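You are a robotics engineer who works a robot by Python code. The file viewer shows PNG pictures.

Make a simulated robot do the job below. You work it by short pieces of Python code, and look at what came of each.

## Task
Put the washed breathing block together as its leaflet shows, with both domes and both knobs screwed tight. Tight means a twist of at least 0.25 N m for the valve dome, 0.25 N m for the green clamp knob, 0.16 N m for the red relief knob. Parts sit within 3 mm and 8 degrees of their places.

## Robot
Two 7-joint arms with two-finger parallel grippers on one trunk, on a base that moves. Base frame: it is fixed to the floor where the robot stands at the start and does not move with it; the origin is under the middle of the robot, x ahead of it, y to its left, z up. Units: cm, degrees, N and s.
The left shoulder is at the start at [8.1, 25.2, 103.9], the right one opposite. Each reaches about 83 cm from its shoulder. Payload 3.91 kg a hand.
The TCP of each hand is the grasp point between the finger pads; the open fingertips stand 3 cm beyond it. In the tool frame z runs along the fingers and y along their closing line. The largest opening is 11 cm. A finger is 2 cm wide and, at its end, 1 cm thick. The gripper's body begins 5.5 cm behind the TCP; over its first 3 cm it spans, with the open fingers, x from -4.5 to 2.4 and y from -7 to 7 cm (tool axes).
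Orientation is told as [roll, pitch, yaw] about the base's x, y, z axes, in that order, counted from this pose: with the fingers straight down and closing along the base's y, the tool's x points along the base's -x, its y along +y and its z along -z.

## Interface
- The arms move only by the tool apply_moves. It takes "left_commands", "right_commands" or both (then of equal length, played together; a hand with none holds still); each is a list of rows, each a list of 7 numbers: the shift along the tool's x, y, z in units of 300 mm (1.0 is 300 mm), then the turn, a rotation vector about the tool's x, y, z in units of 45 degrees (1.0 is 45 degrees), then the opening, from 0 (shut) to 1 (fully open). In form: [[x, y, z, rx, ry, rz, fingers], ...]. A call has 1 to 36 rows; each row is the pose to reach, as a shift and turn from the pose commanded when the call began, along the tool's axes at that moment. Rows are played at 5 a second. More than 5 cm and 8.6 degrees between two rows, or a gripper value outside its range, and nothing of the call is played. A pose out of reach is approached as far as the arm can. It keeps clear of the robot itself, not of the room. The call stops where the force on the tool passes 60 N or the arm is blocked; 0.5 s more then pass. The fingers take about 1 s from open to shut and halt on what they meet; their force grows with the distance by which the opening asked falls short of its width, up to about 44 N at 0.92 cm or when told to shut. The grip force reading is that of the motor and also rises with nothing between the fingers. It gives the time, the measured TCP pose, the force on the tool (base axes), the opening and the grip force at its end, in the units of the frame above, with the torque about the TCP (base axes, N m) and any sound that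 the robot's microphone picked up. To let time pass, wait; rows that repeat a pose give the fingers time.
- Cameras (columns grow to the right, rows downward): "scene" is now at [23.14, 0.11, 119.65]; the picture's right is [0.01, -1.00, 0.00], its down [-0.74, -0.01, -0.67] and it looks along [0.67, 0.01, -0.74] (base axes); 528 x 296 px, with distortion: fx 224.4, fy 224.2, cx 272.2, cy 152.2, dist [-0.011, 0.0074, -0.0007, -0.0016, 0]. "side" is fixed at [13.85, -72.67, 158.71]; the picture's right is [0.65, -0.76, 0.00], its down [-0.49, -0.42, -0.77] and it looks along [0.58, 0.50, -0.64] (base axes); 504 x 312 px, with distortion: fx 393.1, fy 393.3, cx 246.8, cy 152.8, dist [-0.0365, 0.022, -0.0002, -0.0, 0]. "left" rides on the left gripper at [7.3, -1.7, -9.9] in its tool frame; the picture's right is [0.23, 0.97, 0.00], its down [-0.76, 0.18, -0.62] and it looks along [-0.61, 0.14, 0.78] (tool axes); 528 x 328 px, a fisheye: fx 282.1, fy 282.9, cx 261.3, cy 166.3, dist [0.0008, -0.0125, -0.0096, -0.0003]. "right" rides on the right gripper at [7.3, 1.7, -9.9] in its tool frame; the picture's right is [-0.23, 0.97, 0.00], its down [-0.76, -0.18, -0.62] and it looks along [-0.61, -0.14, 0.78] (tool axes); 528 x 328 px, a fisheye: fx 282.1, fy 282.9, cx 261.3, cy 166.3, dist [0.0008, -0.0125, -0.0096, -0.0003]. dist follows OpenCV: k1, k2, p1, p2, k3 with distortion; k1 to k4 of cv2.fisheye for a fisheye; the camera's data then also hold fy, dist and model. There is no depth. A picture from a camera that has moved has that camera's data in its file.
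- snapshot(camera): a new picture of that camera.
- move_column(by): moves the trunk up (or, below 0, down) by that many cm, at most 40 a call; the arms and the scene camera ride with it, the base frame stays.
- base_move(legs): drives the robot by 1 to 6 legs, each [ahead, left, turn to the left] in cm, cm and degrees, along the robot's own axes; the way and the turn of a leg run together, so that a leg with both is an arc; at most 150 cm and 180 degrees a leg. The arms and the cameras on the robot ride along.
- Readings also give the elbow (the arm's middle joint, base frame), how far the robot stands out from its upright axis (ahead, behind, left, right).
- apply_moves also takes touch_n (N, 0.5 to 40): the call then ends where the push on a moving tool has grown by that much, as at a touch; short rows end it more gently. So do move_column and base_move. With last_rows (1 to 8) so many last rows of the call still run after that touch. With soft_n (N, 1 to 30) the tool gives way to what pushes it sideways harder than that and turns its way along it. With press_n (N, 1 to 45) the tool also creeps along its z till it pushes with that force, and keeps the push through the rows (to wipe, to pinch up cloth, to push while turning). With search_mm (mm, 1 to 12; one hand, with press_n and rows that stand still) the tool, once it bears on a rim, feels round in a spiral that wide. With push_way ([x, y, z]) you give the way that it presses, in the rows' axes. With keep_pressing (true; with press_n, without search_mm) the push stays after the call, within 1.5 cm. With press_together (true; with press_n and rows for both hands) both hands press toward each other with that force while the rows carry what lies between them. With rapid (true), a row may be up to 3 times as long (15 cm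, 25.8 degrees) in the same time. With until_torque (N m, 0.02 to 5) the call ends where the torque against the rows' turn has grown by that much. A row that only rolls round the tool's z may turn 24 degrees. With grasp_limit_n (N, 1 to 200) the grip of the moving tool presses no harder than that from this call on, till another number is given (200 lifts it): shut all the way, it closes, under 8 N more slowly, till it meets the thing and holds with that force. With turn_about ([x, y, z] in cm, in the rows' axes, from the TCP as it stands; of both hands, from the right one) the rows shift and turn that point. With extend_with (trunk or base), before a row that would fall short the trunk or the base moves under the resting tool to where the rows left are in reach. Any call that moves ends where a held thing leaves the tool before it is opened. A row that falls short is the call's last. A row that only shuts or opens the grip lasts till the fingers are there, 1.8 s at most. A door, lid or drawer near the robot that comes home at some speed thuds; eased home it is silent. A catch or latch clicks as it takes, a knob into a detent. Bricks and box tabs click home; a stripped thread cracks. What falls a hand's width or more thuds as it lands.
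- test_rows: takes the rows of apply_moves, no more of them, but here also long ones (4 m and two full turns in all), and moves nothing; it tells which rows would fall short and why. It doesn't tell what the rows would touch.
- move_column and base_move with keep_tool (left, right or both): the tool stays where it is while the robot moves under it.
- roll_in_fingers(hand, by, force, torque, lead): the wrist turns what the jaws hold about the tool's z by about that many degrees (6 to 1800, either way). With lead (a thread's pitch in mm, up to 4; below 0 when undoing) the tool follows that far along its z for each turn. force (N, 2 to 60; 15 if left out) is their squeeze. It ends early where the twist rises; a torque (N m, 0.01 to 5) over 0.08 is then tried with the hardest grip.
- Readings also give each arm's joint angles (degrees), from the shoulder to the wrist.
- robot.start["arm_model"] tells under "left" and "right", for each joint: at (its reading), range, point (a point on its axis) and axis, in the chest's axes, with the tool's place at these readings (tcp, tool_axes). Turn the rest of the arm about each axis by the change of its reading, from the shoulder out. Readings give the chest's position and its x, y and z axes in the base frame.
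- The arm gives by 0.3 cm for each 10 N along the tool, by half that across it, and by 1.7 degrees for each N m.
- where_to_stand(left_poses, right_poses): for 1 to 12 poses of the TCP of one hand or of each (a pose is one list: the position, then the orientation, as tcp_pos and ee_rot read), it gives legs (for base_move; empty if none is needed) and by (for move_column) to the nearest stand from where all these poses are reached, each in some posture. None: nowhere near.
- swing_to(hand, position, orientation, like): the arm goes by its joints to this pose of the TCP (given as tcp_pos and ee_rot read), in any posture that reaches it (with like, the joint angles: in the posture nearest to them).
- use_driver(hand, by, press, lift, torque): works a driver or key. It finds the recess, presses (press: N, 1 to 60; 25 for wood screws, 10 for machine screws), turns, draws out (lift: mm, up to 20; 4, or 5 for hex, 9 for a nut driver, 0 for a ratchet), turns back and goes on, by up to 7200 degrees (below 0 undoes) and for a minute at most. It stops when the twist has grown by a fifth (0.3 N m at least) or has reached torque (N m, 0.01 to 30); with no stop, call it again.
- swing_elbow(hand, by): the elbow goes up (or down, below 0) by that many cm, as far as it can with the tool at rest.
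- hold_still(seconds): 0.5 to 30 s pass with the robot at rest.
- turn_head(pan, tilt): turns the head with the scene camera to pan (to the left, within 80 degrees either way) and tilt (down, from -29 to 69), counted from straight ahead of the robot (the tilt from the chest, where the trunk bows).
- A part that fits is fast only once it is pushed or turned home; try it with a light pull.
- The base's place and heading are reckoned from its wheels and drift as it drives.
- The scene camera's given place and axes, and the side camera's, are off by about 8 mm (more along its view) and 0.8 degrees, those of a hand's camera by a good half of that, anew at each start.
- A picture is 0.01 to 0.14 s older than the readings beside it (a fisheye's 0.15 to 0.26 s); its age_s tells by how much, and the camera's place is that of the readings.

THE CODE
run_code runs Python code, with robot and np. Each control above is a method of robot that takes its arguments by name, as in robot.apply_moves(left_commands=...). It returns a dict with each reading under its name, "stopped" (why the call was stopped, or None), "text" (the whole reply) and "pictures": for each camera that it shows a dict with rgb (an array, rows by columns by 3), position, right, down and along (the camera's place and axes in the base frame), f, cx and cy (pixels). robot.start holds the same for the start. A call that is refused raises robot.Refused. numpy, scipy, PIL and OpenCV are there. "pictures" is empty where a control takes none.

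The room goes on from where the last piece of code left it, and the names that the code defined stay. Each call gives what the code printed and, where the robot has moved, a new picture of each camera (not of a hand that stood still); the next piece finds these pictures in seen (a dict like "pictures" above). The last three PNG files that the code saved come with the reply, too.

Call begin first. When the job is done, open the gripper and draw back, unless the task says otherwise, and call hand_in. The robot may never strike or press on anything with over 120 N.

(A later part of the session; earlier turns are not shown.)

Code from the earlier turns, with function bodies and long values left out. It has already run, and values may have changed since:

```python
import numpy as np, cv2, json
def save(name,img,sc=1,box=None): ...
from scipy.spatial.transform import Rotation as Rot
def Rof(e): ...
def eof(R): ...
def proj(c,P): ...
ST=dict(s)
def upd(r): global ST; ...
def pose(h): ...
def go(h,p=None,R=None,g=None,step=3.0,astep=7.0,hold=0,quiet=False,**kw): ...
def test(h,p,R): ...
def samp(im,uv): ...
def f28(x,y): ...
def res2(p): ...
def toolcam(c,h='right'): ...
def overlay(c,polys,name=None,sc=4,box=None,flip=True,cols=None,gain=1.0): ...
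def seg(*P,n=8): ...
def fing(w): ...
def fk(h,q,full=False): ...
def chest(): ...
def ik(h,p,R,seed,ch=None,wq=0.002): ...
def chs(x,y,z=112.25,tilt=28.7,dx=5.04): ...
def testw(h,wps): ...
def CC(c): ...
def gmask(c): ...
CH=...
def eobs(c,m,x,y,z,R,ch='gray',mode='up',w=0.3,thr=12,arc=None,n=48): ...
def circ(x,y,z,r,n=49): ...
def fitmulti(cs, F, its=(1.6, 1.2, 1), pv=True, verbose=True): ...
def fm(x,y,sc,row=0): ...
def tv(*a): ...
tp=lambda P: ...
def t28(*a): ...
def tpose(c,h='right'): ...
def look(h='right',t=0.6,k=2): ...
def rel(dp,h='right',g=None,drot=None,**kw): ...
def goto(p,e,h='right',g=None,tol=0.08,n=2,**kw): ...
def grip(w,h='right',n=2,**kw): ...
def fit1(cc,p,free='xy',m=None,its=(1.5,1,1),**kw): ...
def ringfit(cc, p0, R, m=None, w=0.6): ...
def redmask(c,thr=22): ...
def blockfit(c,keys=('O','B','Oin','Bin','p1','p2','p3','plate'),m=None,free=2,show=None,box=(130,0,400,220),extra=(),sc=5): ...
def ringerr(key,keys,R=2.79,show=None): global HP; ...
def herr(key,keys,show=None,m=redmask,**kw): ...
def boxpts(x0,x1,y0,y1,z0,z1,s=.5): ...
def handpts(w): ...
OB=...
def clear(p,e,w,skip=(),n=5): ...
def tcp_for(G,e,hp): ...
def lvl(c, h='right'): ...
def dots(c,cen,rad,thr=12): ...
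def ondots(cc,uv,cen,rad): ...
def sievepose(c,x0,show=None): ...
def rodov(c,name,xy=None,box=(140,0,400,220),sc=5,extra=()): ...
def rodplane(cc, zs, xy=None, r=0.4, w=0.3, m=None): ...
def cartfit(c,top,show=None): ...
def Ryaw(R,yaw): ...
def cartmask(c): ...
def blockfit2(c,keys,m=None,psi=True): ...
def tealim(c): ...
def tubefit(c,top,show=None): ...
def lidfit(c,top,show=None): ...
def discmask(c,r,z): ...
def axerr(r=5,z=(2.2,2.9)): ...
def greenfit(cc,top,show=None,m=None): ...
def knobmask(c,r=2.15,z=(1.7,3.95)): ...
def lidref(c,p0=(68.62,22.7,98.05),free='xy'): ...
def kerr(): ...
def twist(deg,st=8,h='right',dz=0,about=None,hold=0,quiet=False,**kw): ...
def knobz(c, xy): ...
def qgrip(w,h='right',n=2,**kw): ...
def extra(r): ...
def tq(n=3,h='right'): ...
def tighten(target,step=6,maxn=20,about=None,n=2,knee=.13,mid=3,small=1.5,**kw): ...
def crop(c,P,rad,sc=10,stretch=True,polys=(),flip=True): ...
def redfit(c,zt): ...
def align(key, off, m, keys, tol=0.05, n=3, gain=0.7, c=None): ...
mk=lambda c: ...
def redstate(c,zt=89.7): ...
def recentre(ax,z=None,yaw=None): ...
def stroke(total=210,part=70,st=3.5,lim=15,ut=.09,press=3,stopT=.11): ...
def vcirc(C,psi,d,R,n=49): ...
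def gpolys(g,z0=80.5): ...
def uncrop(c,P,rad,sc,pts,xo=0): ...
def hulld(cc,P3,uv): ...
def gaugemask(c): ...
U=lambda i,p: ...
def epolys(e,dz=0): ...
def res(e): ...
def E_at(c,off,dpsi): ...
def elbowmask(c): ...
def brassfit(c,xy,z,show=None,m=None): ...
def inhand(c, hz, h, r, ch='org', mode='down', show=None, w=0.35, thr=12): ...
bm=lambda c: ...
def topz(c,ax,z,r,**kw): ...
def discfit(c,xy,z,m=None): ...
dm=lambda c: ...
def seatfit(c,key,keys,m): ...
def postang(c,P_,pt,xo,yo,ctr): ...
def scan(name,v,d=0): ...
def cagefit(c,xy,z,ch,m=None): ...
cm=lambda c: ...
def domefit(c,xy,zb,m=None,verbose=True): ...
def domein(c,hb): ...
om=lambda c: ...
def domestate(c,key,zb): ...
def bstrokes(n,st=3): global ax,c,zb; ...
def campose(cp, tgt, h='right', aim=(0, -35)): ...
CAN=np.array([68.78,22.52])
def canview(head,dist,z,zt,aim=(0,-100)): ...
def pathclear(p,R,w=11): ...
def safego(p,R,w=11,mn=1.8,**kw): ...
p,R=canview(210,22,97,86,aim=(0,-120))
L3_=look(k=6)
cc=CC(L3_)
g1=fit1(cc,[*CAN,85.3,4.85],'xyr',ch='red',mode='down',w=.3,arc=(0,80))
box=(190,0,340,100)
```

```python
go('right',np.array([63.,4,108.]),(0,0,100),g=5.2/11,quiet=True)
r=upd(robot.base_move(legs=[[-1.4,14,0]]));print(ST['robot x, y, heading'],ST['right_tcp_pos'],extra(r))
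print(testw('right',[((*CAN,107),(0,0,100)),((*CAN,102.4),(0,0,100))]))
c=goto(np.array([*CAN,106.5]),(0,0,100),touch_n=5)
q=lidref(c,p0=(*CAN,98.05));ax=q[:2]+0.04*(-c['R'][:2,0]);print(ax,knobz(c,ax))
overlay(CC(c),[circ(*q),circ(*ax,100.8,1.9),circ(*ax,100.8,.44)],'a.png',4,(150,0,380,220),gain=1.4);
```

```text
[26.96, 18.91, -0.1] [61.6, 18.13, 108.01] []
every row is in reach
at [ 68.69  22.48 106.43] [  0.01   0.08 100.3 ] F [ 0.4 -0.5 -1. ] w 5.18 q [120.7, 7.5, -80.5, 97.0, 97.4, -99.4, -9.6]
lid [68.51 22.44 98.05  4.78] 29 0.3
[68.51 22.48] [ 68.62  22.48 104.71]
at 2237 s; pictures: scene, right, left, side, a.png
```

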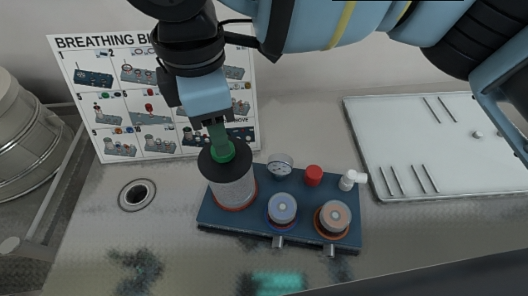

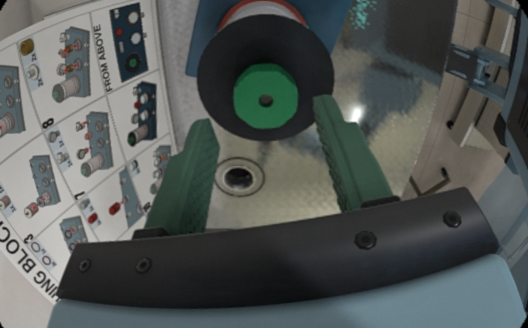

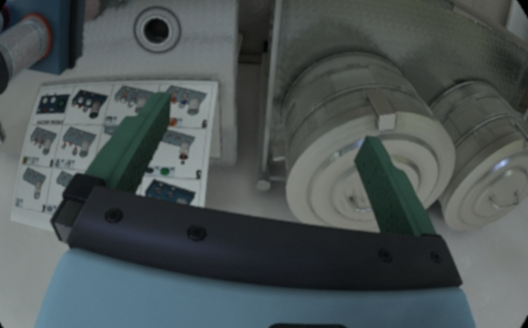

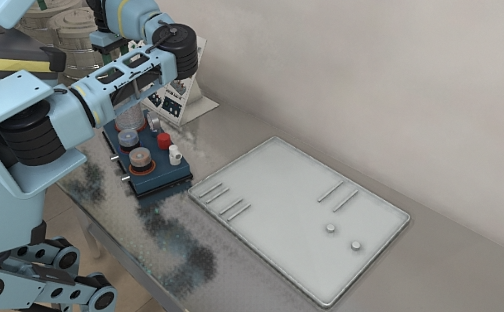

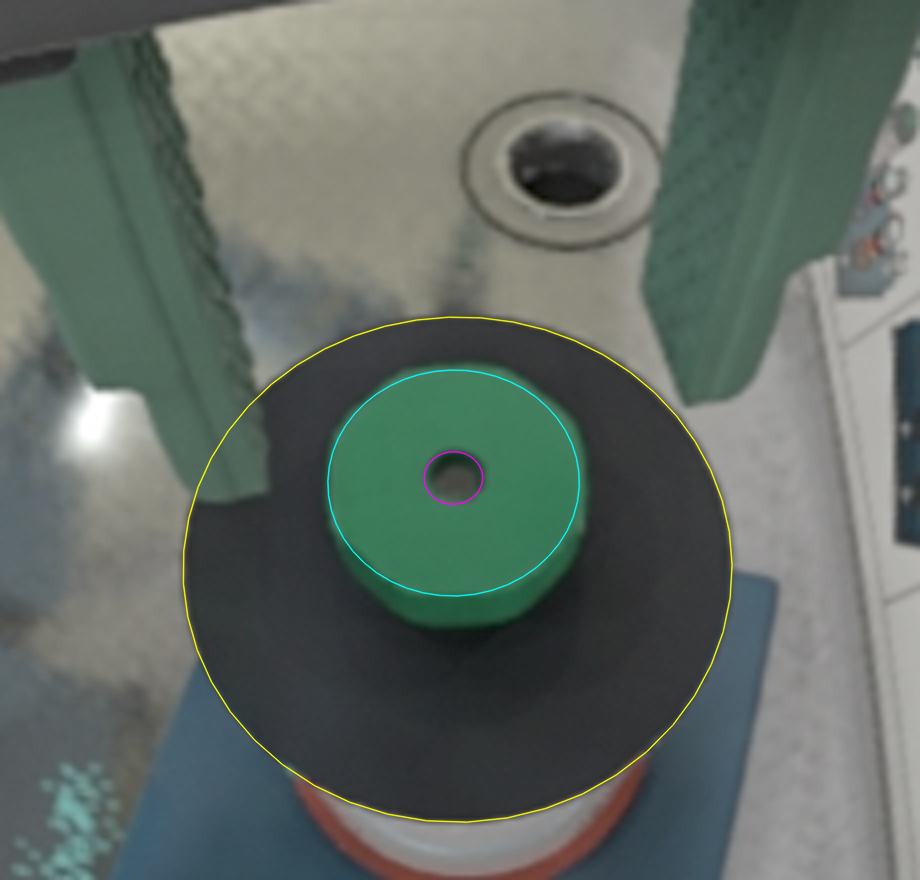

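```python
c=goto(np.array([68.55,22.5,102.35]),(0,0,105),step=1,touch_n=4)
q=lidref(c,p0=(*CAN,98.05));ax=q[:2]+0.04*(-c['R'][:2,0]);kz=knobz(c,ax);print(ax,kz)
d=kz[:2]-c['tcp'][:2]
if np.linalg.norm(d)>.08: rel((*(.65*d),0),quiet=True)
qgrip(0,grasp_limit_n=40);print(tq(4),ST['right_gripper_width'],ST['right_ee_rot']);K0=look(k=3)
for i in range(6):
    r=twist(-.5,st=.5,quiet=True);T,Fm=tq(3);print('back',ST['right_ee_rot'][2],T,Fm,ST['right_gripper_width'],extra(r))
    if T[2]<-.3: break
K1=look(k=3)
```

```text
at [ 68.54  22.58 102.36] [  0.1   -0.04 105.13] F [ 0.3 -0.2 -0.3] w 5.18 q [117.4, 8.0, -84.0, 99.0, 94.0, -95.8, -13.8]
lid [68.61 22.48 98.05  4.78] 29 0.6
[68.6  22.52] [ 68.66  22.52 100.88]
(array([-0.04, -0.26,  0.03]), array([ 2.3 , -0.42,  0.4 ])) 3.79 [-0.4, 0.1, 105.1]
back 105.5 [-0.03 -0.33 -0.1 ] [ 2.43 -0.53  0.13] 3.79 []
back 106.1 [ 0.16 -0.35 -0.15] [ 2.27 -0.83  0.5 ] 3.78 []
back 106.6 [-0.03 -0.31 -0.05] [ 3.47 -0.43  0.53] 3.78 []
back 106.9 [ 0.2  -0.39 -0.11] [ 5.   -1.17 -0.47] 3.78 []
back 107.9 [ 0.12 -0.34 -0.13] [ 2.87 -1.2   0.23] 3.78 []
back 108.2 [ 0.04 -0.5  -0.07] [ 4.13 -1.   -0.07] 3.78 []
at 2258 s; pictures: scene, right, side
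```

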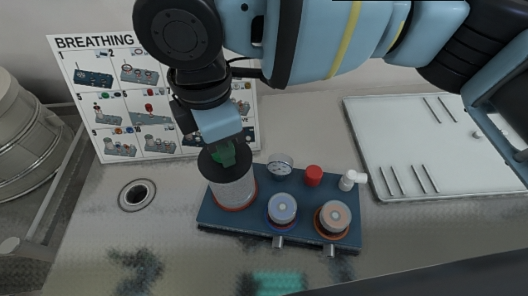

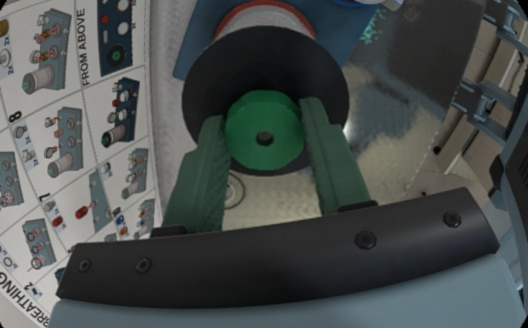

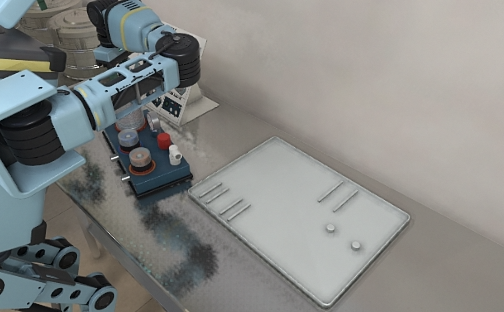

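```python
def polyang(c,r=1.9,zt=100.85,show=None):
    # direction of the 12-gon's corners, from the radius of its top outline
    cc=CC(c);ax=fit1(cc,[*c['tcp'][:2],zt,.44],'xy',ch='G',mode='up',thr=8,w=.3)[0][:2]
    im=CH['grn'](cc['rgb'].astype(float));az=np.degrees(np.arctan2(*(cc['position'][:2]-ax)[::-1]));A=[];Rr=[]
    for a in az+180+np.arange(-50,50.1,1.):
        rs=np.linspace(1.55,2.3,61);pr=samp(im,proj(cc,np.c_[ax[0]+rs*np.cos(np.radians(a)),ax[1]+rs*np.sin(np.radians(a)),np.full(61,zt)]))
        lo,hi=pr[-8:].mean(),pr[:8].mean();A.append(a);Rr.append(rs[0]+np.clip((pr-lo)/(hi-lo),0,1).sum()*(rs[1]-rs[0]))
    A=np.radians(A);M=np.c_[np.ones(len(A)),np.cos(A),np.sin(A),np.cos(12*A),np.sin(12*A)];k=np.linalg.lstsq(M,Rr,rcond=None)[0]
    return round(np.degrees(np.arctan2(k[4],k[3]))/12%30,1),round(np.hypot(k[3],k[4]),3),round(eof(c['R'])[2],1)
print(polyang(c),polyang(K0),polyang(K1))
save('a.png',np.hstack([crop(q_,(68.6,22.5,100.3),56,sc=6,stretch=True) for q_ in (K0,K1)]))
```

```text
(np.float64(21.9), np.float64(0.002), np.float64(105.1)) (np.float64(26.6), np.float64(0.004), np.float64(105.1)) (np.float64(0.6), np.float64(0.003), np.float64(108.3))
at 2258 s; pictures: a.png
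```

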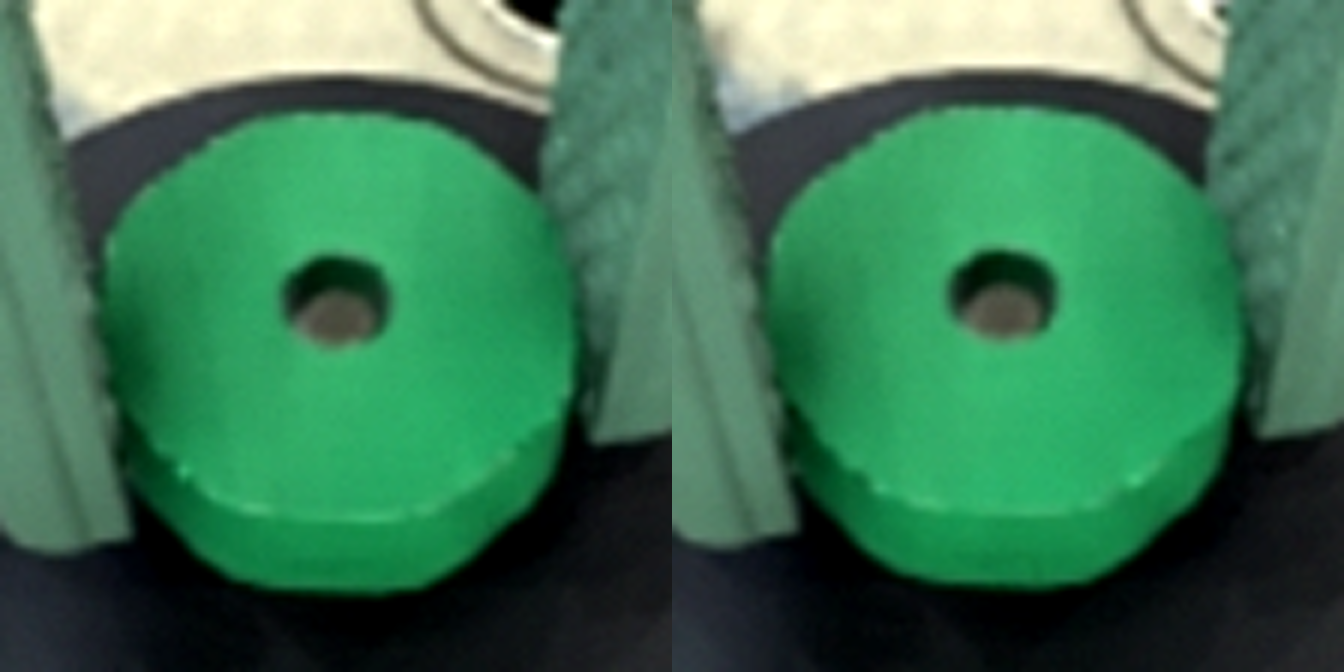

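```python
for i in range(16):
    r=twist(.6,st=.6,quiet=True);T,Fm=tq(3);print('fwd',ST['right_ee_rot'][2],T,Fm,ST['right_gripper_width'],extra(r))
    if T[2]>.4: break
```

```text
fwd 108.0 [ 0.12 -0.35  0.16] [ 4.43 -1.63  1.87] 3.78 []
fwd 107.4 [-0.05 -0.44  0.2 ] [ 2.27 -1.07  1.97] 3.78 []
fwd 106.7 [ 0.1  -0.34  0.18] [ 2.3  -1.27  2.83] 3.78 []
fwd 106.4 [-0.06 -0.42  0.18] [ 2.5  -1.23  2.63] 3.78 []
fwd 105.8 [-0.07 -0.26  0.22] [ 2.9  -0.77  2.63] 3.78 []
fwd 104.8 [-0.08 -0.25  0.19] [ 5.1  -1.13  2.6 ] 3.78 []
fwd 104.5 [-0.07 -0.27  0.21] [ 5.33 -1.2   3.07] 3.78 []
fwd 104.2 [-0.06 -0.27  0.43] [ 3.73 -0.6   0.57] 3.78 []
at 2273 s; pictures: scene, right, side
```

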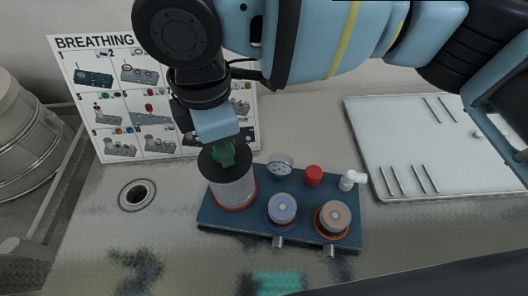

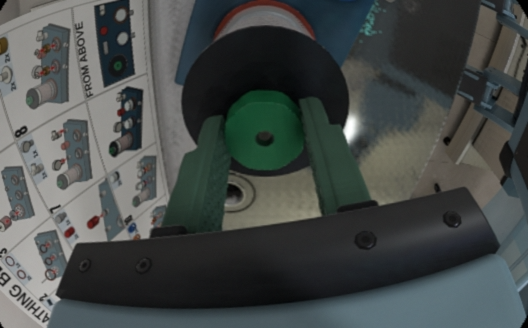

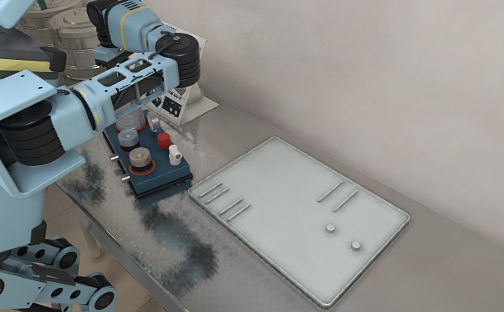

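```python
r=twist(-1.2,st=.6,quiet=True);print(ST['right_ee_rot'],tq(2))
rows=[[0,0,0,0,0,0,0]]*10
r=upd(robot.apply_moves(right_commands=rows,press_n=22,keep_pressing=True));print(ST['right_tcp_pos'],tq(2),extra(r))
for i in range(10):
    r=twist(.6,st=.6,quiet=True,press_n=22,keep_pressing=True);T,Fm=tq(3);print('fwd',ST['right_ee_rot'][2],ST['right_tcp_pos'][2],T,Fm,ST['right_gripper_width'],extra(r))
    if T[2]>.4: break
```

```text
[-0.7, 0.2, 104.3] (array([ 0.  , -0.34, -0.09]), array([ 2.65, -0.85,  2.8 ]))
[68.68, 22.56, 102.34] (array([-0.14, -0.1 , -0.01]), array([ 3.3 , -2.65, 21.45])) []
fwd 104.6 102.34 [-0.2  -0.1   0.19] [ 4.13 -2.07 22.17] 3.78 []
fwd 104.5 102.33 [-0.02 -0.12  0.46] [ 3.67 -2.8  21.37] 3.78 []
at 2282 s; pictures: scene, side
```

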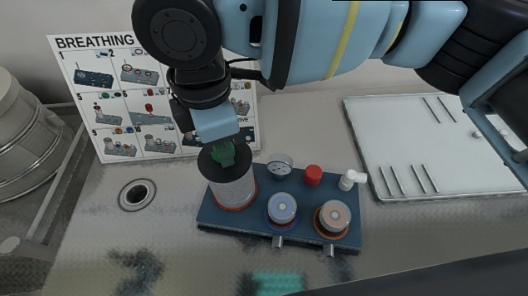

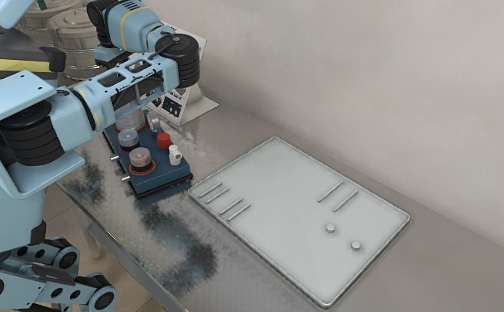

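```python
for i in range(8):
    T,Fm=tq(2);print(T,Fm)
    if Fm[2]<4: break
    r=rel((0,0,min(.25,Fm[2]*.022)),quiet=True)
for i in range(5):
    T,Fm=tq(3);print('twist',ST['right_ee_rot'][2],T,Fm,ST['right_gripper_width'])
    if T[2]>.55: break
    r=twist(.4,st=.4,quiet=True);print(extra(r))
r=upd(robot.hold_still(seconds=1));print(r['right_ft_torque'],extra(r))
K2=look(k=3)
r=qgrip(5.4);print(extra(r),tq(2));K3=look(k=3)
save('a.png',np.hstack([crop(q_,(68.6,22.5,100.3),56,sc=6,stretch=True) for q_ in (K2,K3)]));print(eof(K2['R']),eof(K3['R']))
```

```text
[-0.07 -0.06  0.42] [ 3.85 -3.05 21.25]
[-0.03 -0.21  0.36] [ 1.45 -2.1  14.8 ]
[ 0.01 -0.28  0.35] [ 0.4  -3.85 10.8 ]
[ 0.   -0.29  0.32] [ 1.25 -1.75  6.45]
[ 0.   -0.28  0.29] [ 1.55 -1.2   4.35]
[-0.01 -0.32  0.33] [ 0.2  -0.15  2.95]
twist 104.2 [ 0.   -0.28  0.3 ] [ 0.3 -0.6  2.8] 3.78
[]
twist 104.1 [-0.04 -0.3   0.54] [-0.63 -0.33 -0.17] 3.78
[]
twist 103.9 [-0.08 -0.22  0.74] [ 1.73 -0.37  0.2 ] 3.78
[-0.08, -0.22, 0.73] []
[] (array([-0.01, -0.01, -0.01]), array([ 0.05, -0.5 , -0.4 ]))
[ -0.43   0.44 103.89] [ -0.01   0.24 102.89]
at 2300 s; pictures: scene, right, side, a.png
```

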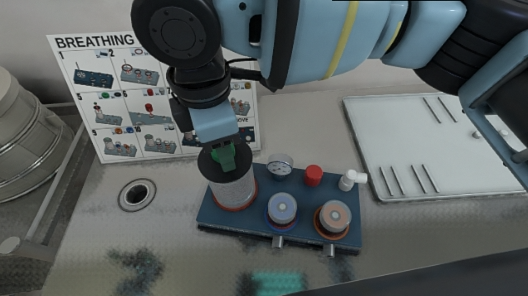

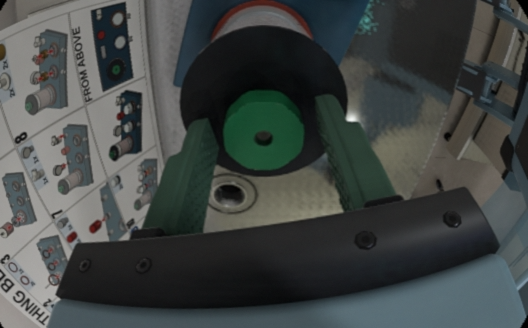

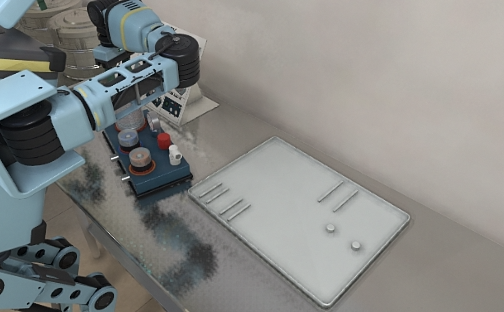

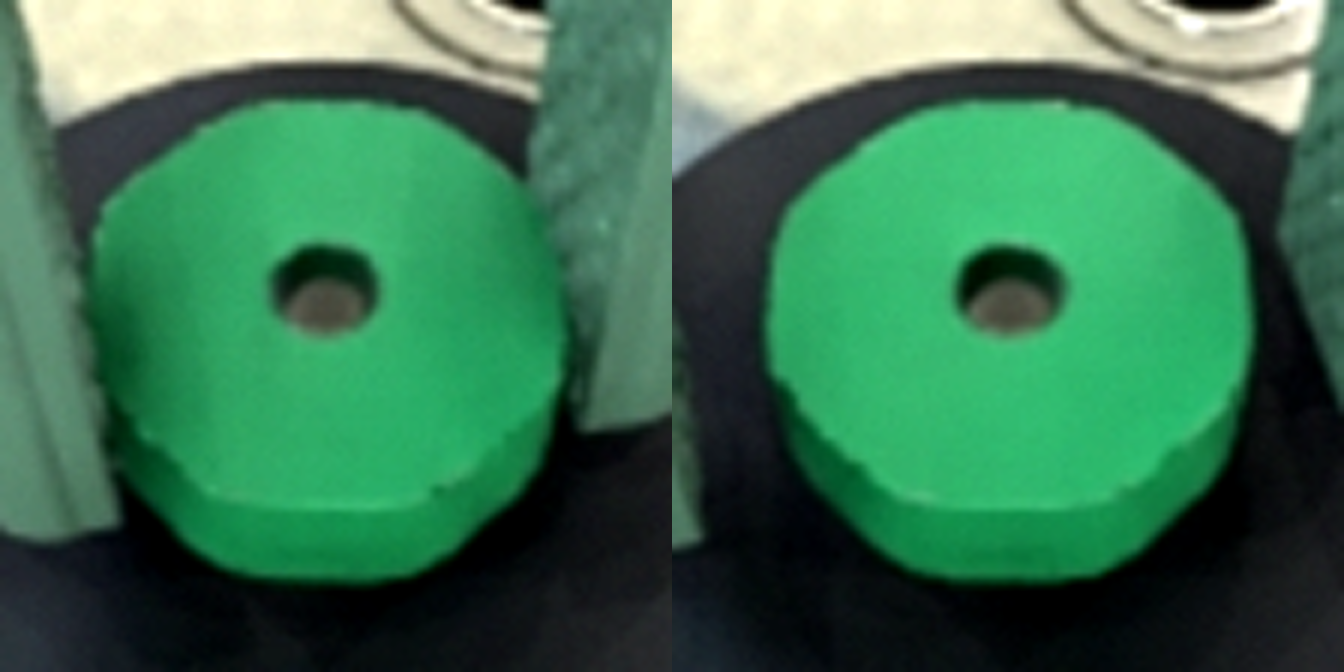

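```python
CAN=np.array([68.62,22.52]);OB['can']=(*CAN,4.85,98.1);OB['green']=(*CAN,1.95,100.9)
rel((0,0,4.5),step=1.5,quiet=True)
go('right',np.array([64.5,12,106.]),(0,0,80),g=1,quiet=True)
for a in ((240,20,97,97.5),(250,20,97,97.5),(260,20,97,97.5),(270,20,97,97.5)):
    p,R=canview(*a);print(a,p,pathclear(p,R),test('right',p,R)[:100])
```

```text
(240, 20, 97, 97.5) [ 64.45  15.34 101.21] (3.15, 'f+', 'can') right hand would fall short: row 8, 9, 10 (row 8: joint 4 at its end (1 is at the shoulder); short b
(250, 20, 97, 97.5) [ 65.76  14.72 101.21] (3.15, 'f+', 'can') every row is in reach
(260, 20, 97, 97.5) [ 67.15  14.34 101.21] (3.15, 'f+', 'can') every row is in reach
(270, 20, 97, 97.5) [ 68.6   14.21 101.21] (3.15, 'f+', 'can') every row is in reach
at 2302 s; pictures: scene, right, side
```

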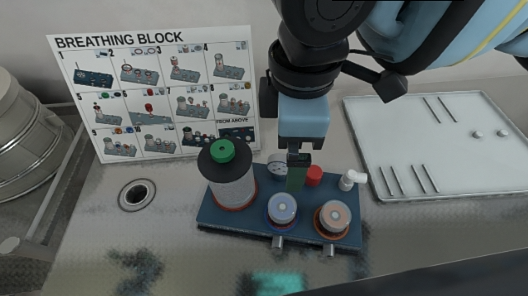

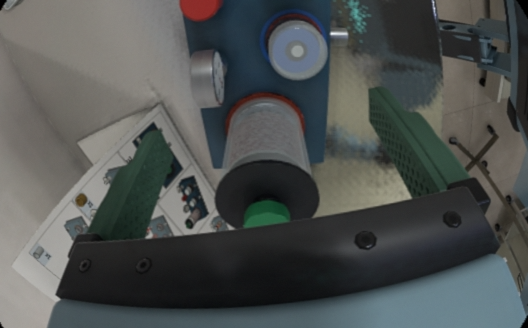

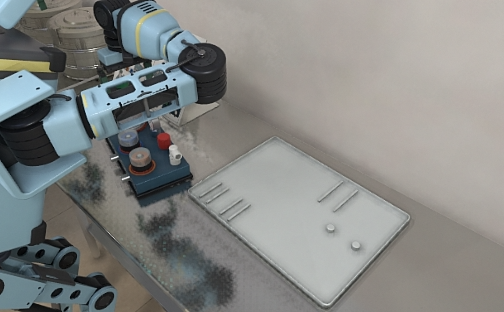

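```python
def levelviews():
    out=[]
    for a in ((255,19.3,98.6,97.8),(255,19.3,96.95,97.5)):
        p,R=canview(*a);safego(p,R);out.append(look(k=8));print(ST['right_elbow'])
    return out
LT=levelviews()
save('a.png',np.hstack([crop(q_,(*CAN,98),48,sc=8,stretch=True) for q_ in LT]))
```

```text
path (2.66, 'f+', 'can') every row is in reach
at [ 66.7   15.42 101.94] [-28.38 -64.22 106.  ] F [-0.3  0.1  0.4] w 10.98 q [82.2, 51.4, -68.7, 134.6, 67.5, -32.8, -7.6]
[53.09, -30.76, 104.71]
path (2.63, 'f+', 'can') every row is in reach
at [ 66.54  15.13 101.28] [-37.   -68.57 114.39] F [-0.1  1.4  0.3] w 10.98 q [78.6, 53.1, -69.6, 133.8, 68.2, -24.5, -13.0]
[51.5, -31.29, 103.93]
at 2308 s; pictures: scene, right, side, a.png
```

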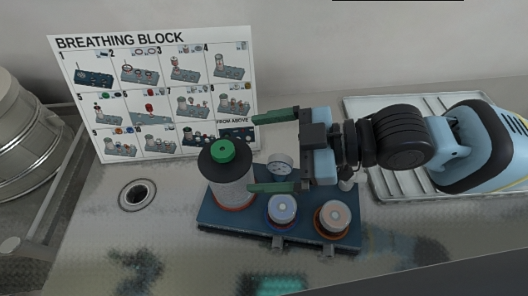

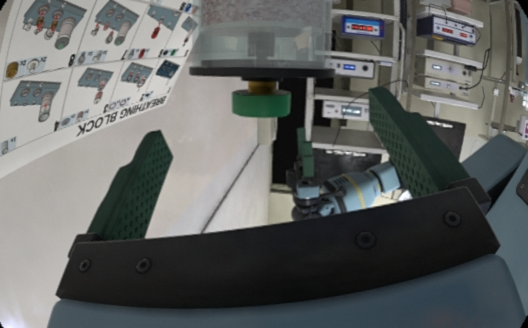

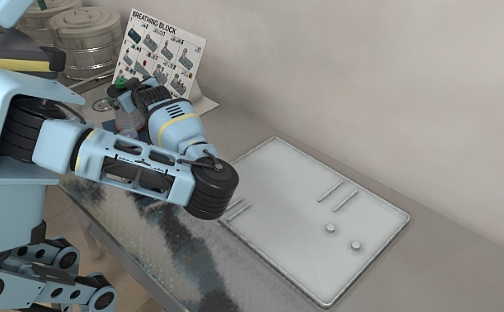

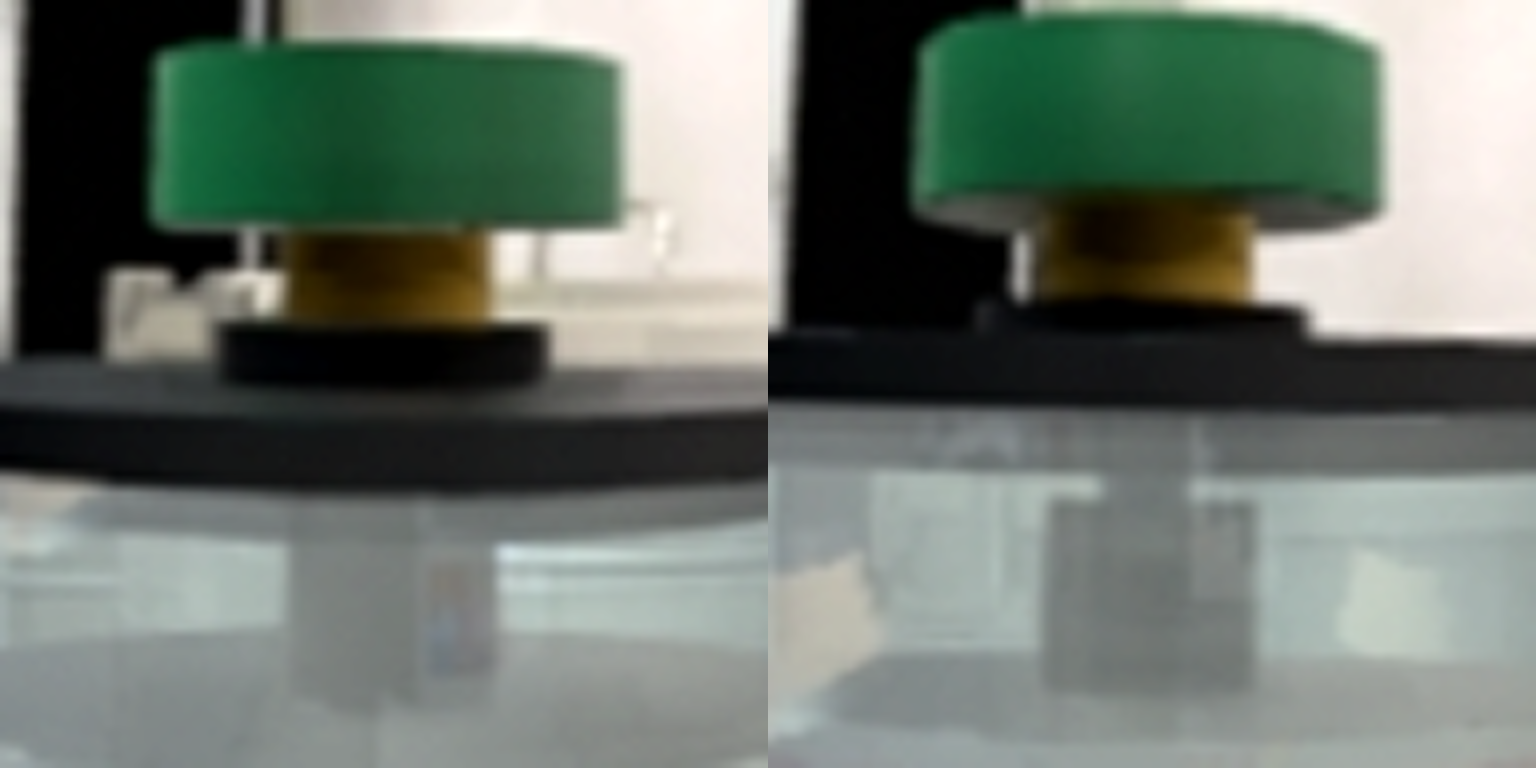

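```python
def toknob(yaw):
    safego(np.array([64.5,12,106.]),Rof((0,0,80)))
    r=upd(robot.swing_elbow(hand='right',by=max(1,116-ST['right_elbow'][2])))
    go('right',np.array([*CAN,106.5]),(0,0,yaw),g=5.2/11,quiet=True)
    c=goto(np.array([*CAN,102.4]),(0,0,yaw),step=1,touch_n=4);return centreknob(c)
def centreknob(c):
    q=lidref(c,p0=(*CAN,98.05));ax=q[:2]+0.04*(-c['R'][:2,0]);kz=knobz(c,ax);print(ax,kz,c['tcp'])
    d=.5*(kz[:2]+ax)-c['tcp'][:2]
    if np.linalg.norm(d)>.07: rel((*(.65*d),0),quiet=True)
    return c
c=toknob(33);KS=c
qgrip(0,grasp_limit_n=30);print(tq(3),ST['right_gripper_width'],ST['right_ee_rot']);LOG=[]
y0=ST['right_ee_rot'][2]
for i in range(15):
    r=twist(-12,st=3,quiet=True,dz=-.005);T,Fm=tq(2);LOG.append((-12*(i+1),T[2]));print('back',-12*(i+1),ST['right_ee_rot'][2],T,Fm,ST['right_gripper_width'],extra(r))
```

```text
path (2.75, 'f+', 'can') every row is in reach
at [ 64.55  12.18 105.93] [ 0.11  0.07 79.95] F [ 0.7  0.4 -0.3] w 10.98 q [119.3, 25.7, -78.5, 119.1, 100.7, -99.7, 14.9]
at [ 68.52  22.51 102.38] [-0.16 -0.17 32.77] F [0.1 0.  0.3] w 5.22 q [123.0, 8.4, -89.6, 99.3, 98.2, -90.3, 58.2]
lid [68.54 22.56 98.05  4.78] 28 0.46
[68.57 22.58] [ 68.57  22.59 100.87] [ 68.52  22.51 102.38]
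(array([0.02, 0.01, 0.  ]), array([-0.1 ,  0.17,  0.27])) 3.87 [-0.2, -0.2, 32.8]
back -12 44.8 [ 0.04  0.01 -0.13] [-0.45 -1.75  2.75] 3.82 []
back -24 57.0 [ 0.01  0.03 -0.14] [ 0.4 -0.3  0.3] 3.82 []
back -36 68.9 [ 0.01  0.01 -0.14] [ 0.   0.6 -0.1] 3.82 []
back -48 80.7 [-0.01  0.03 -0.12] [ 2.25 -1.    2.5 ] 3.82 []
back -60 93.0 [-0.01  0.05 -0.12] [-0.5  -3.75  3.1 ] 3.82 []
back -72 104.9 [ 0.    0.02 -0.09] [ 2.4  -0.45  2.85] 3.82 []
back -84 117.1 [-0.03  0.23 -0.11] [ 1.65 -1.    2.4 ] 3.82 []
back -96 129.0 [-0.03  0.06 -0.11] [ 3.05 -0.4   2.5 ] 3.82 []
back -108 141.1 [-0.04 -0.01 -0.1 ] [1.45 1.6  0.15] 3.82 []
back -120 153.0 [-0.04  0.03 -0.08] [5.7  1.45 2.45] 3.82 []
back -132 164.9 [-0.04  0.01 -0.07] [5.9  1.45 0.15] 3.82 []
back -144 177.0 [-0.06  0.04 -0.1 ] [6.  2.7 2.9] 3.82 []
back -156 -171.0 [ 0.01  0.07 -0.05] [6.  2.5 1.2] 3.82 []
back -168 -159.2 [ 0.05  0.05 -0.08] [5.7 1.9 0.6] 3.82 []
back -180 -146.9 [ 0.22  0.01 -0.04] [4.25 3.75 2.25] 3.82 []
at 2354 s; pictures: scene, right, side
```

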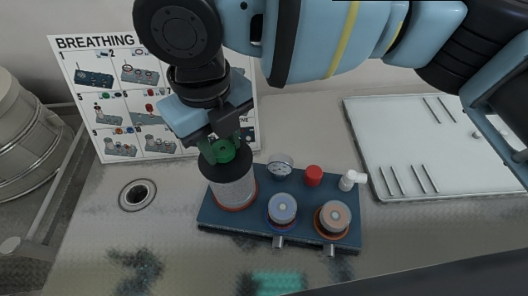

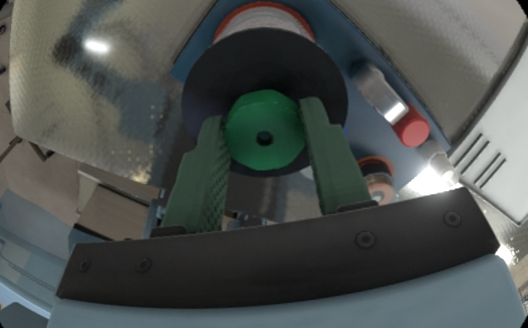

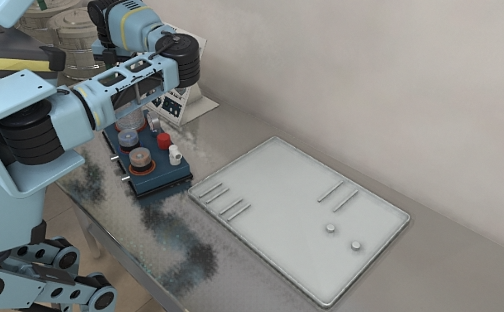

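```python
qgrip(5.2);twist(180,st=18,quiet=True);c=centreknob(look())
qgrip(0,grasp_limit_n=20);print(tq(2),ST['right_gripper_width'],ST['right_ee_rot'])
for i in range(9):
    r=twist(-20,st=4,quiet=True,dz=-.009);T,Fm=tq(2);LOG.append((-180-20*(i+1),T[2]));print('back',-180-20*(i+1),ST['right_ee_rot'][2],T,Fm,ST['right_gripper_width'],extra(r))
qgrip(5.2);twist(120,st=18,quiet=True)
rel((0,0,4.5),step=1.5,quiet=True)
go('right',np.array([64.5,12,106.]),(0,0,80),g=1,quiet=True)
LL=levelviews()
save('a.png',np.vstack([np.hstack([crop(q_,(*CAN,98.2),44,sc=7,stretch=True) for q_ in L]) for L in (LT,LL)]))
```

```text
lid [68.58 22.51 98.05  4.78] 28 0.61
[68.61 22.53] [ 68.6   22.55 100.95] [ 68.58  22.39 102.36]
(array([ 0.01, -0.01, -0.01]), array([-1.65,  2.7 , -0.6 ])) 3.82 [-0.1, -0.2, 33.1]
back -200 53.0 [ 0.   -0.05 -0.04] [-4.3  -3.1  -0.45] 3.82 []
back -220 73.1 [-0.01 -0.01 -0.01] [ 0.    0.15 -0.3 ] 3.82 []
back -240 93.2 [ 0.01 -0.01 -0.02] [ 2.1 -2.2  1.5] 3.82 []
back -260 112.9 [-0.01  0.06 -0.03] [ 5.3  -0.45  0.5 ] 3.82 []
back -280 132.9 [ 0.01  0.03 -0.03] [ 4.4  -2.55  0.95] 3.82 []
back -300 153.1 [ 0.03  0.04 -0.03] [ 3.95 -0.45 -0.4 ] 3.82 []
back -320 172.9 [-0.02  0.   -0.07] [3.85 2.9  0.  ] 3.82 []
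back -340 -166.8 [-0.01  0.03 -0.05] [6.15 1.6  0.4 ] 3.82 []
back -360 -147.2 [-0.04 -0.04 -0.04] [4.75 4.25 0.5 ] 3.82 []
path (2.66, 'f+', 'can') every row is in reach
at [ 66.57  15.52 101.84] [-28.78 -64.32 106.26] F [ 0.   0.5 -0.1] w 10.94 q [83.4, 51.9, -71.4, 134.6, 66.0, -30.9, -6.2]
[52.9, -30.71, 105.48]
path (2.63, 'f+', 'can') every row is in reach
at [ 66.56  15.06 101.28] [-36.38 -68.65 113.2 ] F [-0.2 -0.3  0.7] w 10.94 q [79.9, 53.8, -72.1, 133.8, 66.2, -22.9, -10.5]
[51.73, -31.65, 104.73]
at 2393 s; pictures: scene, right, side, a.png
```

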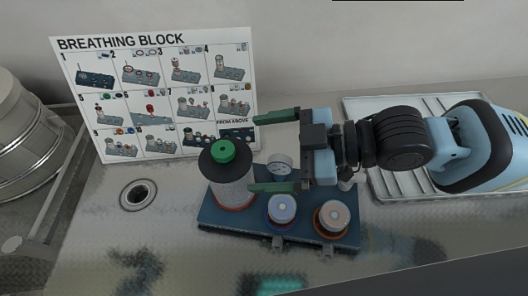

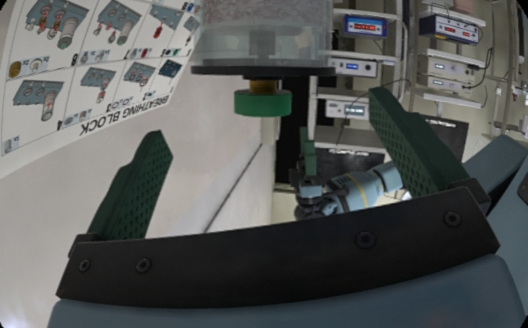

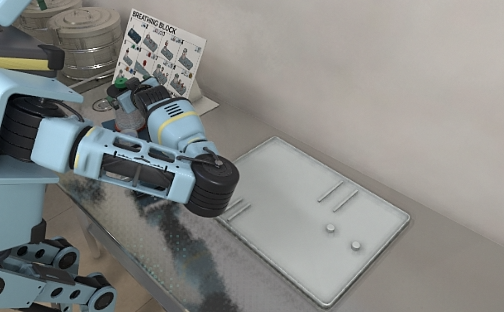

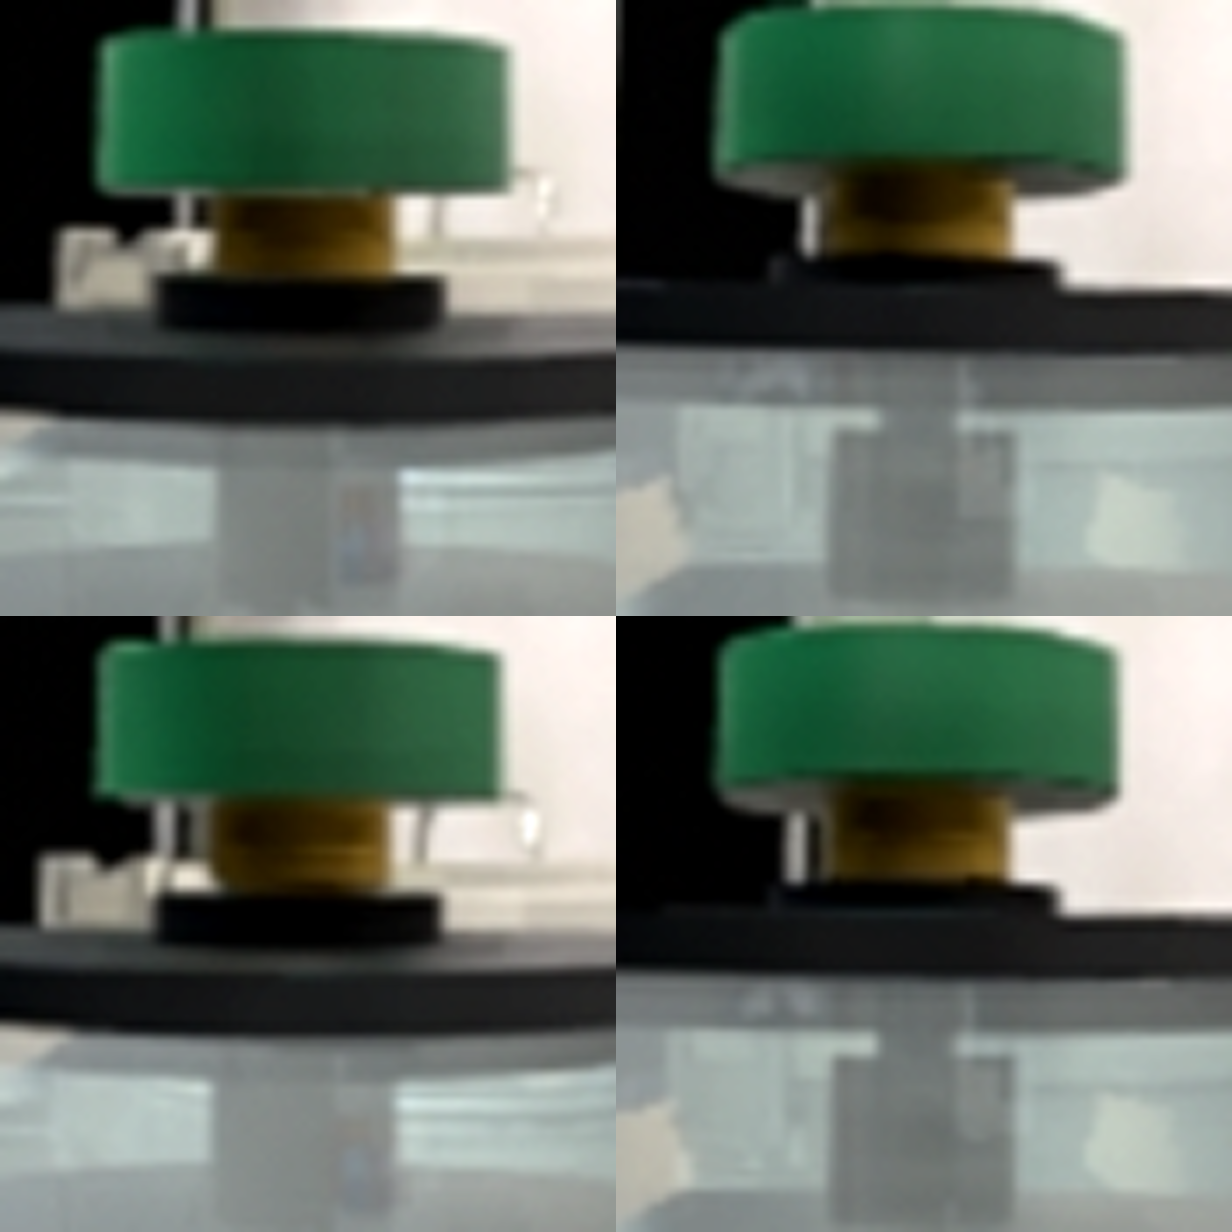

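```python
def vprof(c,lat,z0,z1,ch='gray',n=400,depth=0,axis=None):
    cc=CC(c);u=cc['right']*np.array([1,1,0]);u/=np.linalg.norm(u);v=cc['position'][:2]-CAN;v/=np.linalg.norm(v)
    zs=np.linspace(z0,z1,n);im=CH[ch](cc['rgb'].astype(float));out=[]
    for l in np.linspace(*lat,7): out.append(samp(im,proj(cc,np.c_[np.tile(CAN+l*u[:2]+depth*v,(n,1)),zs])))
    return zs,np.mean(out,0)
def edges(zs,pr,thr):
    g=np.gradient(cv2.GaussianBlur(pr.reshape(1,-1),(0,0),4).ravel(),zs);o=[]
    for k in range(1,len(g)-1):
        if abs(g[k])>thr and abs(g[k])>=abs(g[k-1]) and abs(g[k])>abs(g[k+1]):
            lo=hi=k
            while lo>0 and g[lo-1]/g[k]>.5: lo-=1
            while hi<len(g)-1 and g[hi+1]/g[k]>.5: hi+=1
            w=np.abs(g[lo:hi+1])-.5*abs(g[k]);o.append((round(float((zs[lo:hi+1]*w).sum()/w.sum()),3),int(g[k])))
    return sorted(set(o))
for nm,L in (('tight',LT),('loose',LL)):
    for i,c_ in enumerate(L):
        print(nm,i,'cam z',round(CC(c_)['position'][2],2))
        for lat in ((-1.25,-1.05),(-.75,-.55),(.55,.75),(-2.6,-2.2)):
            print('   ',lat,edges(*vprof(c_,lat,94.5,101.5,ch='G'),35))
```

```text
tight 0 cam z 98.88
    (-1.25, -1.05) [(95.81, 83), (96.581, -256), (96.979, -203), (97.64, 100), (97.92, -125), (98.458, 491), (98.835, 93), (99.252, -413), (100.833, 388)]
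    (-0.75, -0.55) [(95.401, -39), (96.94, -41), (96.97, -220), (97.616, 42), (97.884, -84), (98.44, 203), (98.822, -61), (99.204, 47), (100.853, 396)]
    (0.55, 0.75) [(96.58, -39), (96.98, -228), (97.609, 50), (97.893, -106), (98.413, 111), (98.879, -39), (99.226, 96), (100.86, 244)]
    (-2.6, -2.2) [(95.721, 72), (96.381, 39), (96.638, -184), (97.033, -199), (97.671, 244), (98.084, 176), (98.412, 53), (98.608, -47), (98.833, 80)]
tight 1 cam z 97.09
    (-1.25, -1.05) [(94.888, -43), (95.613, 55), (97.164, -193), (97.711, -188), (98.639, 545), (99.246, -448), (99.709, 87), (101.13, 357)]
    (-0.75, -0.55) [(95.169, -46), (95.296, -54), (96.955, 115), (97.179, -169), (97.715, -188), (98.397, -49), (98.669, 267), (98.98, -79), (99.411, -84), (99.686, 137), (101.175, 393)]
    (0.55, 0.75) [(94.88, -42), (95.313, -56), (96.96, 148), (97.194, -187), (97.732, -235), (98.397, -66), (98.695, 106), (99.02, -50), (99.637, 109), (101.181, 289)]
    (-2.6, -2.2) [(94.639, 41), (95.575, 75), (97.159, -243), (97.698, -202), (98.339, 553)]
loose 0 cam z 98.75
    (-1.25, -1.05) [(95.77, 91), (96.306, 47), (96.602, -200), (97.027, -238), (97.658, 125), (97.922, -153), (98.438, 448), (99.286, -240), (100.884, 406)]
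    (-0.75, -0.55) [(95.197, -38), (96.594, -63), (97.023, -229), (97.634, 56), (97.885, -110), (98.433, 189), (98.924, -61), (100.914, 392)]
    (0.55, 0.75) [(97.022, -286), (97.644, 71), (97.889, -123), (98.4, 118), (98.897, -37), (99.34, 78), (100.909, 226)]
    (-2.6, -2.2) [(95.67, 79), (96.287, 45), (96.678, -237), (97.052, -215), (97.689, 260), (97.859, 66), (98.063, 162), (98.506, -53), (98.753, 65)]
loose 1 cam z 97.09
    (-1.25, -1.05) [(94.793, -48), (95.497, 53), (97.054, -186), (97.584, -203), (98.528, 565), (99.203, -405), (99.606, 62), (101.075, 371)]
    (-0.75, -0.55) [(94.807, -43), (95.137, -55), (96.851, 111), (97.081, -166), (97.595, -204), (98.317, -38), (98.607, 228), (98.954, -62), (99.358, -37), (99.649, 105), (101.13, 362)]
    (0.55, 0.75) [(94.802, -47), (95.185, -52), (96.834, 172), (97.083, -198), (97.601, -208), (98.309, -86), (98.568, 116), (98.981, -35), (99.626, 134), (101.138, 286)]
    (-2.6, -2.2) [(94.802, -45), (95.467, 73), (96.362, -39), (97.059, -227), (97.59, -193), (98.22, 533)]
at 2393 s; pictures: none, as the robot has not moved
```

```python
print(pose('right'))
```

```text
(array([ 66.56,  15.06, 101.28]), array([[ 0.14, -0.96,  0.25],
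       [-0.33,  0.19,  0.92],
       [-0.93, -0.22, -0.29]]))
at 2393 s; pictures: none, as the robot has not moved
```

```python
c=toknob(213);print(ST['right_tcp_pos'],ST['right_ee_rot'],ST['right_wrist_force'])
```

```text
path (2.72, 'f+', 'can') every row is in reach
at [ 64.48  12.14 106.08] [-0.28 -0.2  80.4 ] F [ 0.6 -0.7 -0.3] w 10.94 q [120.3, 26.1, -79.7, 119.5, 100.7, -98.5, 14.3]
at [ 68.68  22.63 102.45] [  -0.16    0.   -147.14] F [0.2 1.  0.4] w 5.25 q [113.9, 7.6, -81.2, 98.4, 91.3, -98.6, -121.8]
lid [68.65 22.56 98.05  4.78] 32 0.52
[68.62 22.54] [ 68.61  22.55 100.77] [ 68.68  22.63 102.45]
[68.68, 22.66, 102.51] [-0.2, 0.0, -147.1] [0.1, -0.5, -0.3]
at 2407 s; pictures: scene, right, side
```

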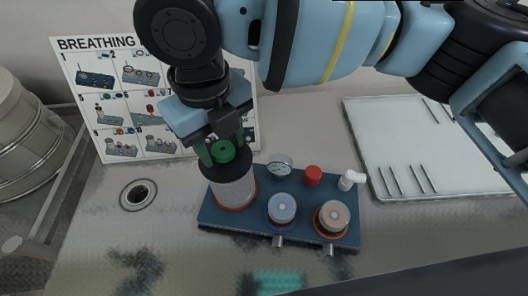

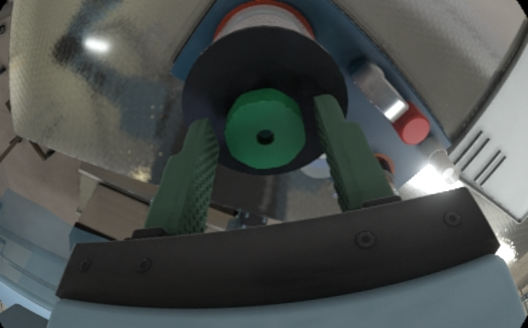

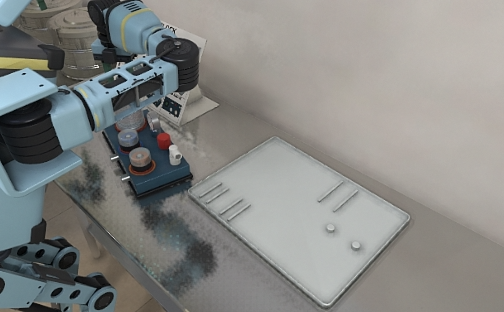

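```python
T0,F0=tq(3);print('free',T0,F0)
r=qgrip(0,grasp_limit_n=30,n=4);print(ST['right_gripper_width'],ST['right_wrist_force'],extra(r))
for i in range(6):
    r=twist(30,st=4,until_torque=.2,quiet=True);T,Fm=tq(2)
    print(i,ST['right_ee_rot'],ST['right_tcp_pos'],T,Fm,r['stopped'],extra(r))
    if r['stopped']: break
```

```text
free [ 0.   -0.01  0.  ] [-0.23 -0.1   0.5 ]
3.8 [1.5, -0.6, 0.1] []
0 [-0.1, -0.1, -177.2] [68.72, 22.65, 102.53] [0.01 0.01 0.06] [-1.95 -0.55  2.55] None []
1 [-0.3, -0.1, 152.8] [68.71, 22.63, 102.52] [-0.01 -0.03  0.04] [-0.2  -0.05  3.1 ] None []
2 [-0.2, -0.3, 122.9] [68.73, 22.5, 102.63] [0.01 0.   0.04] [-1.75  2.15  3.  ] None []
3 [0.0, -0.1, 92.8] [68.71, 22.51, 102.62] [-0.01  0.    0.04] [-2.8  0.2 -0.4] None []
4 [0.1, -0.1, 63.0] [68.69, 22.51, 102.61] [-0.04 -0.29  0.05] [-3.15  0.4   0.25] None []
5 [0.0, 0.1, 33.1] [68.69, 22.52, 102.6] [-0.09 -0.2   0.04] [-2.95  0.75  0.25] None []
at 2427 s; pictures: scene, right, side
```

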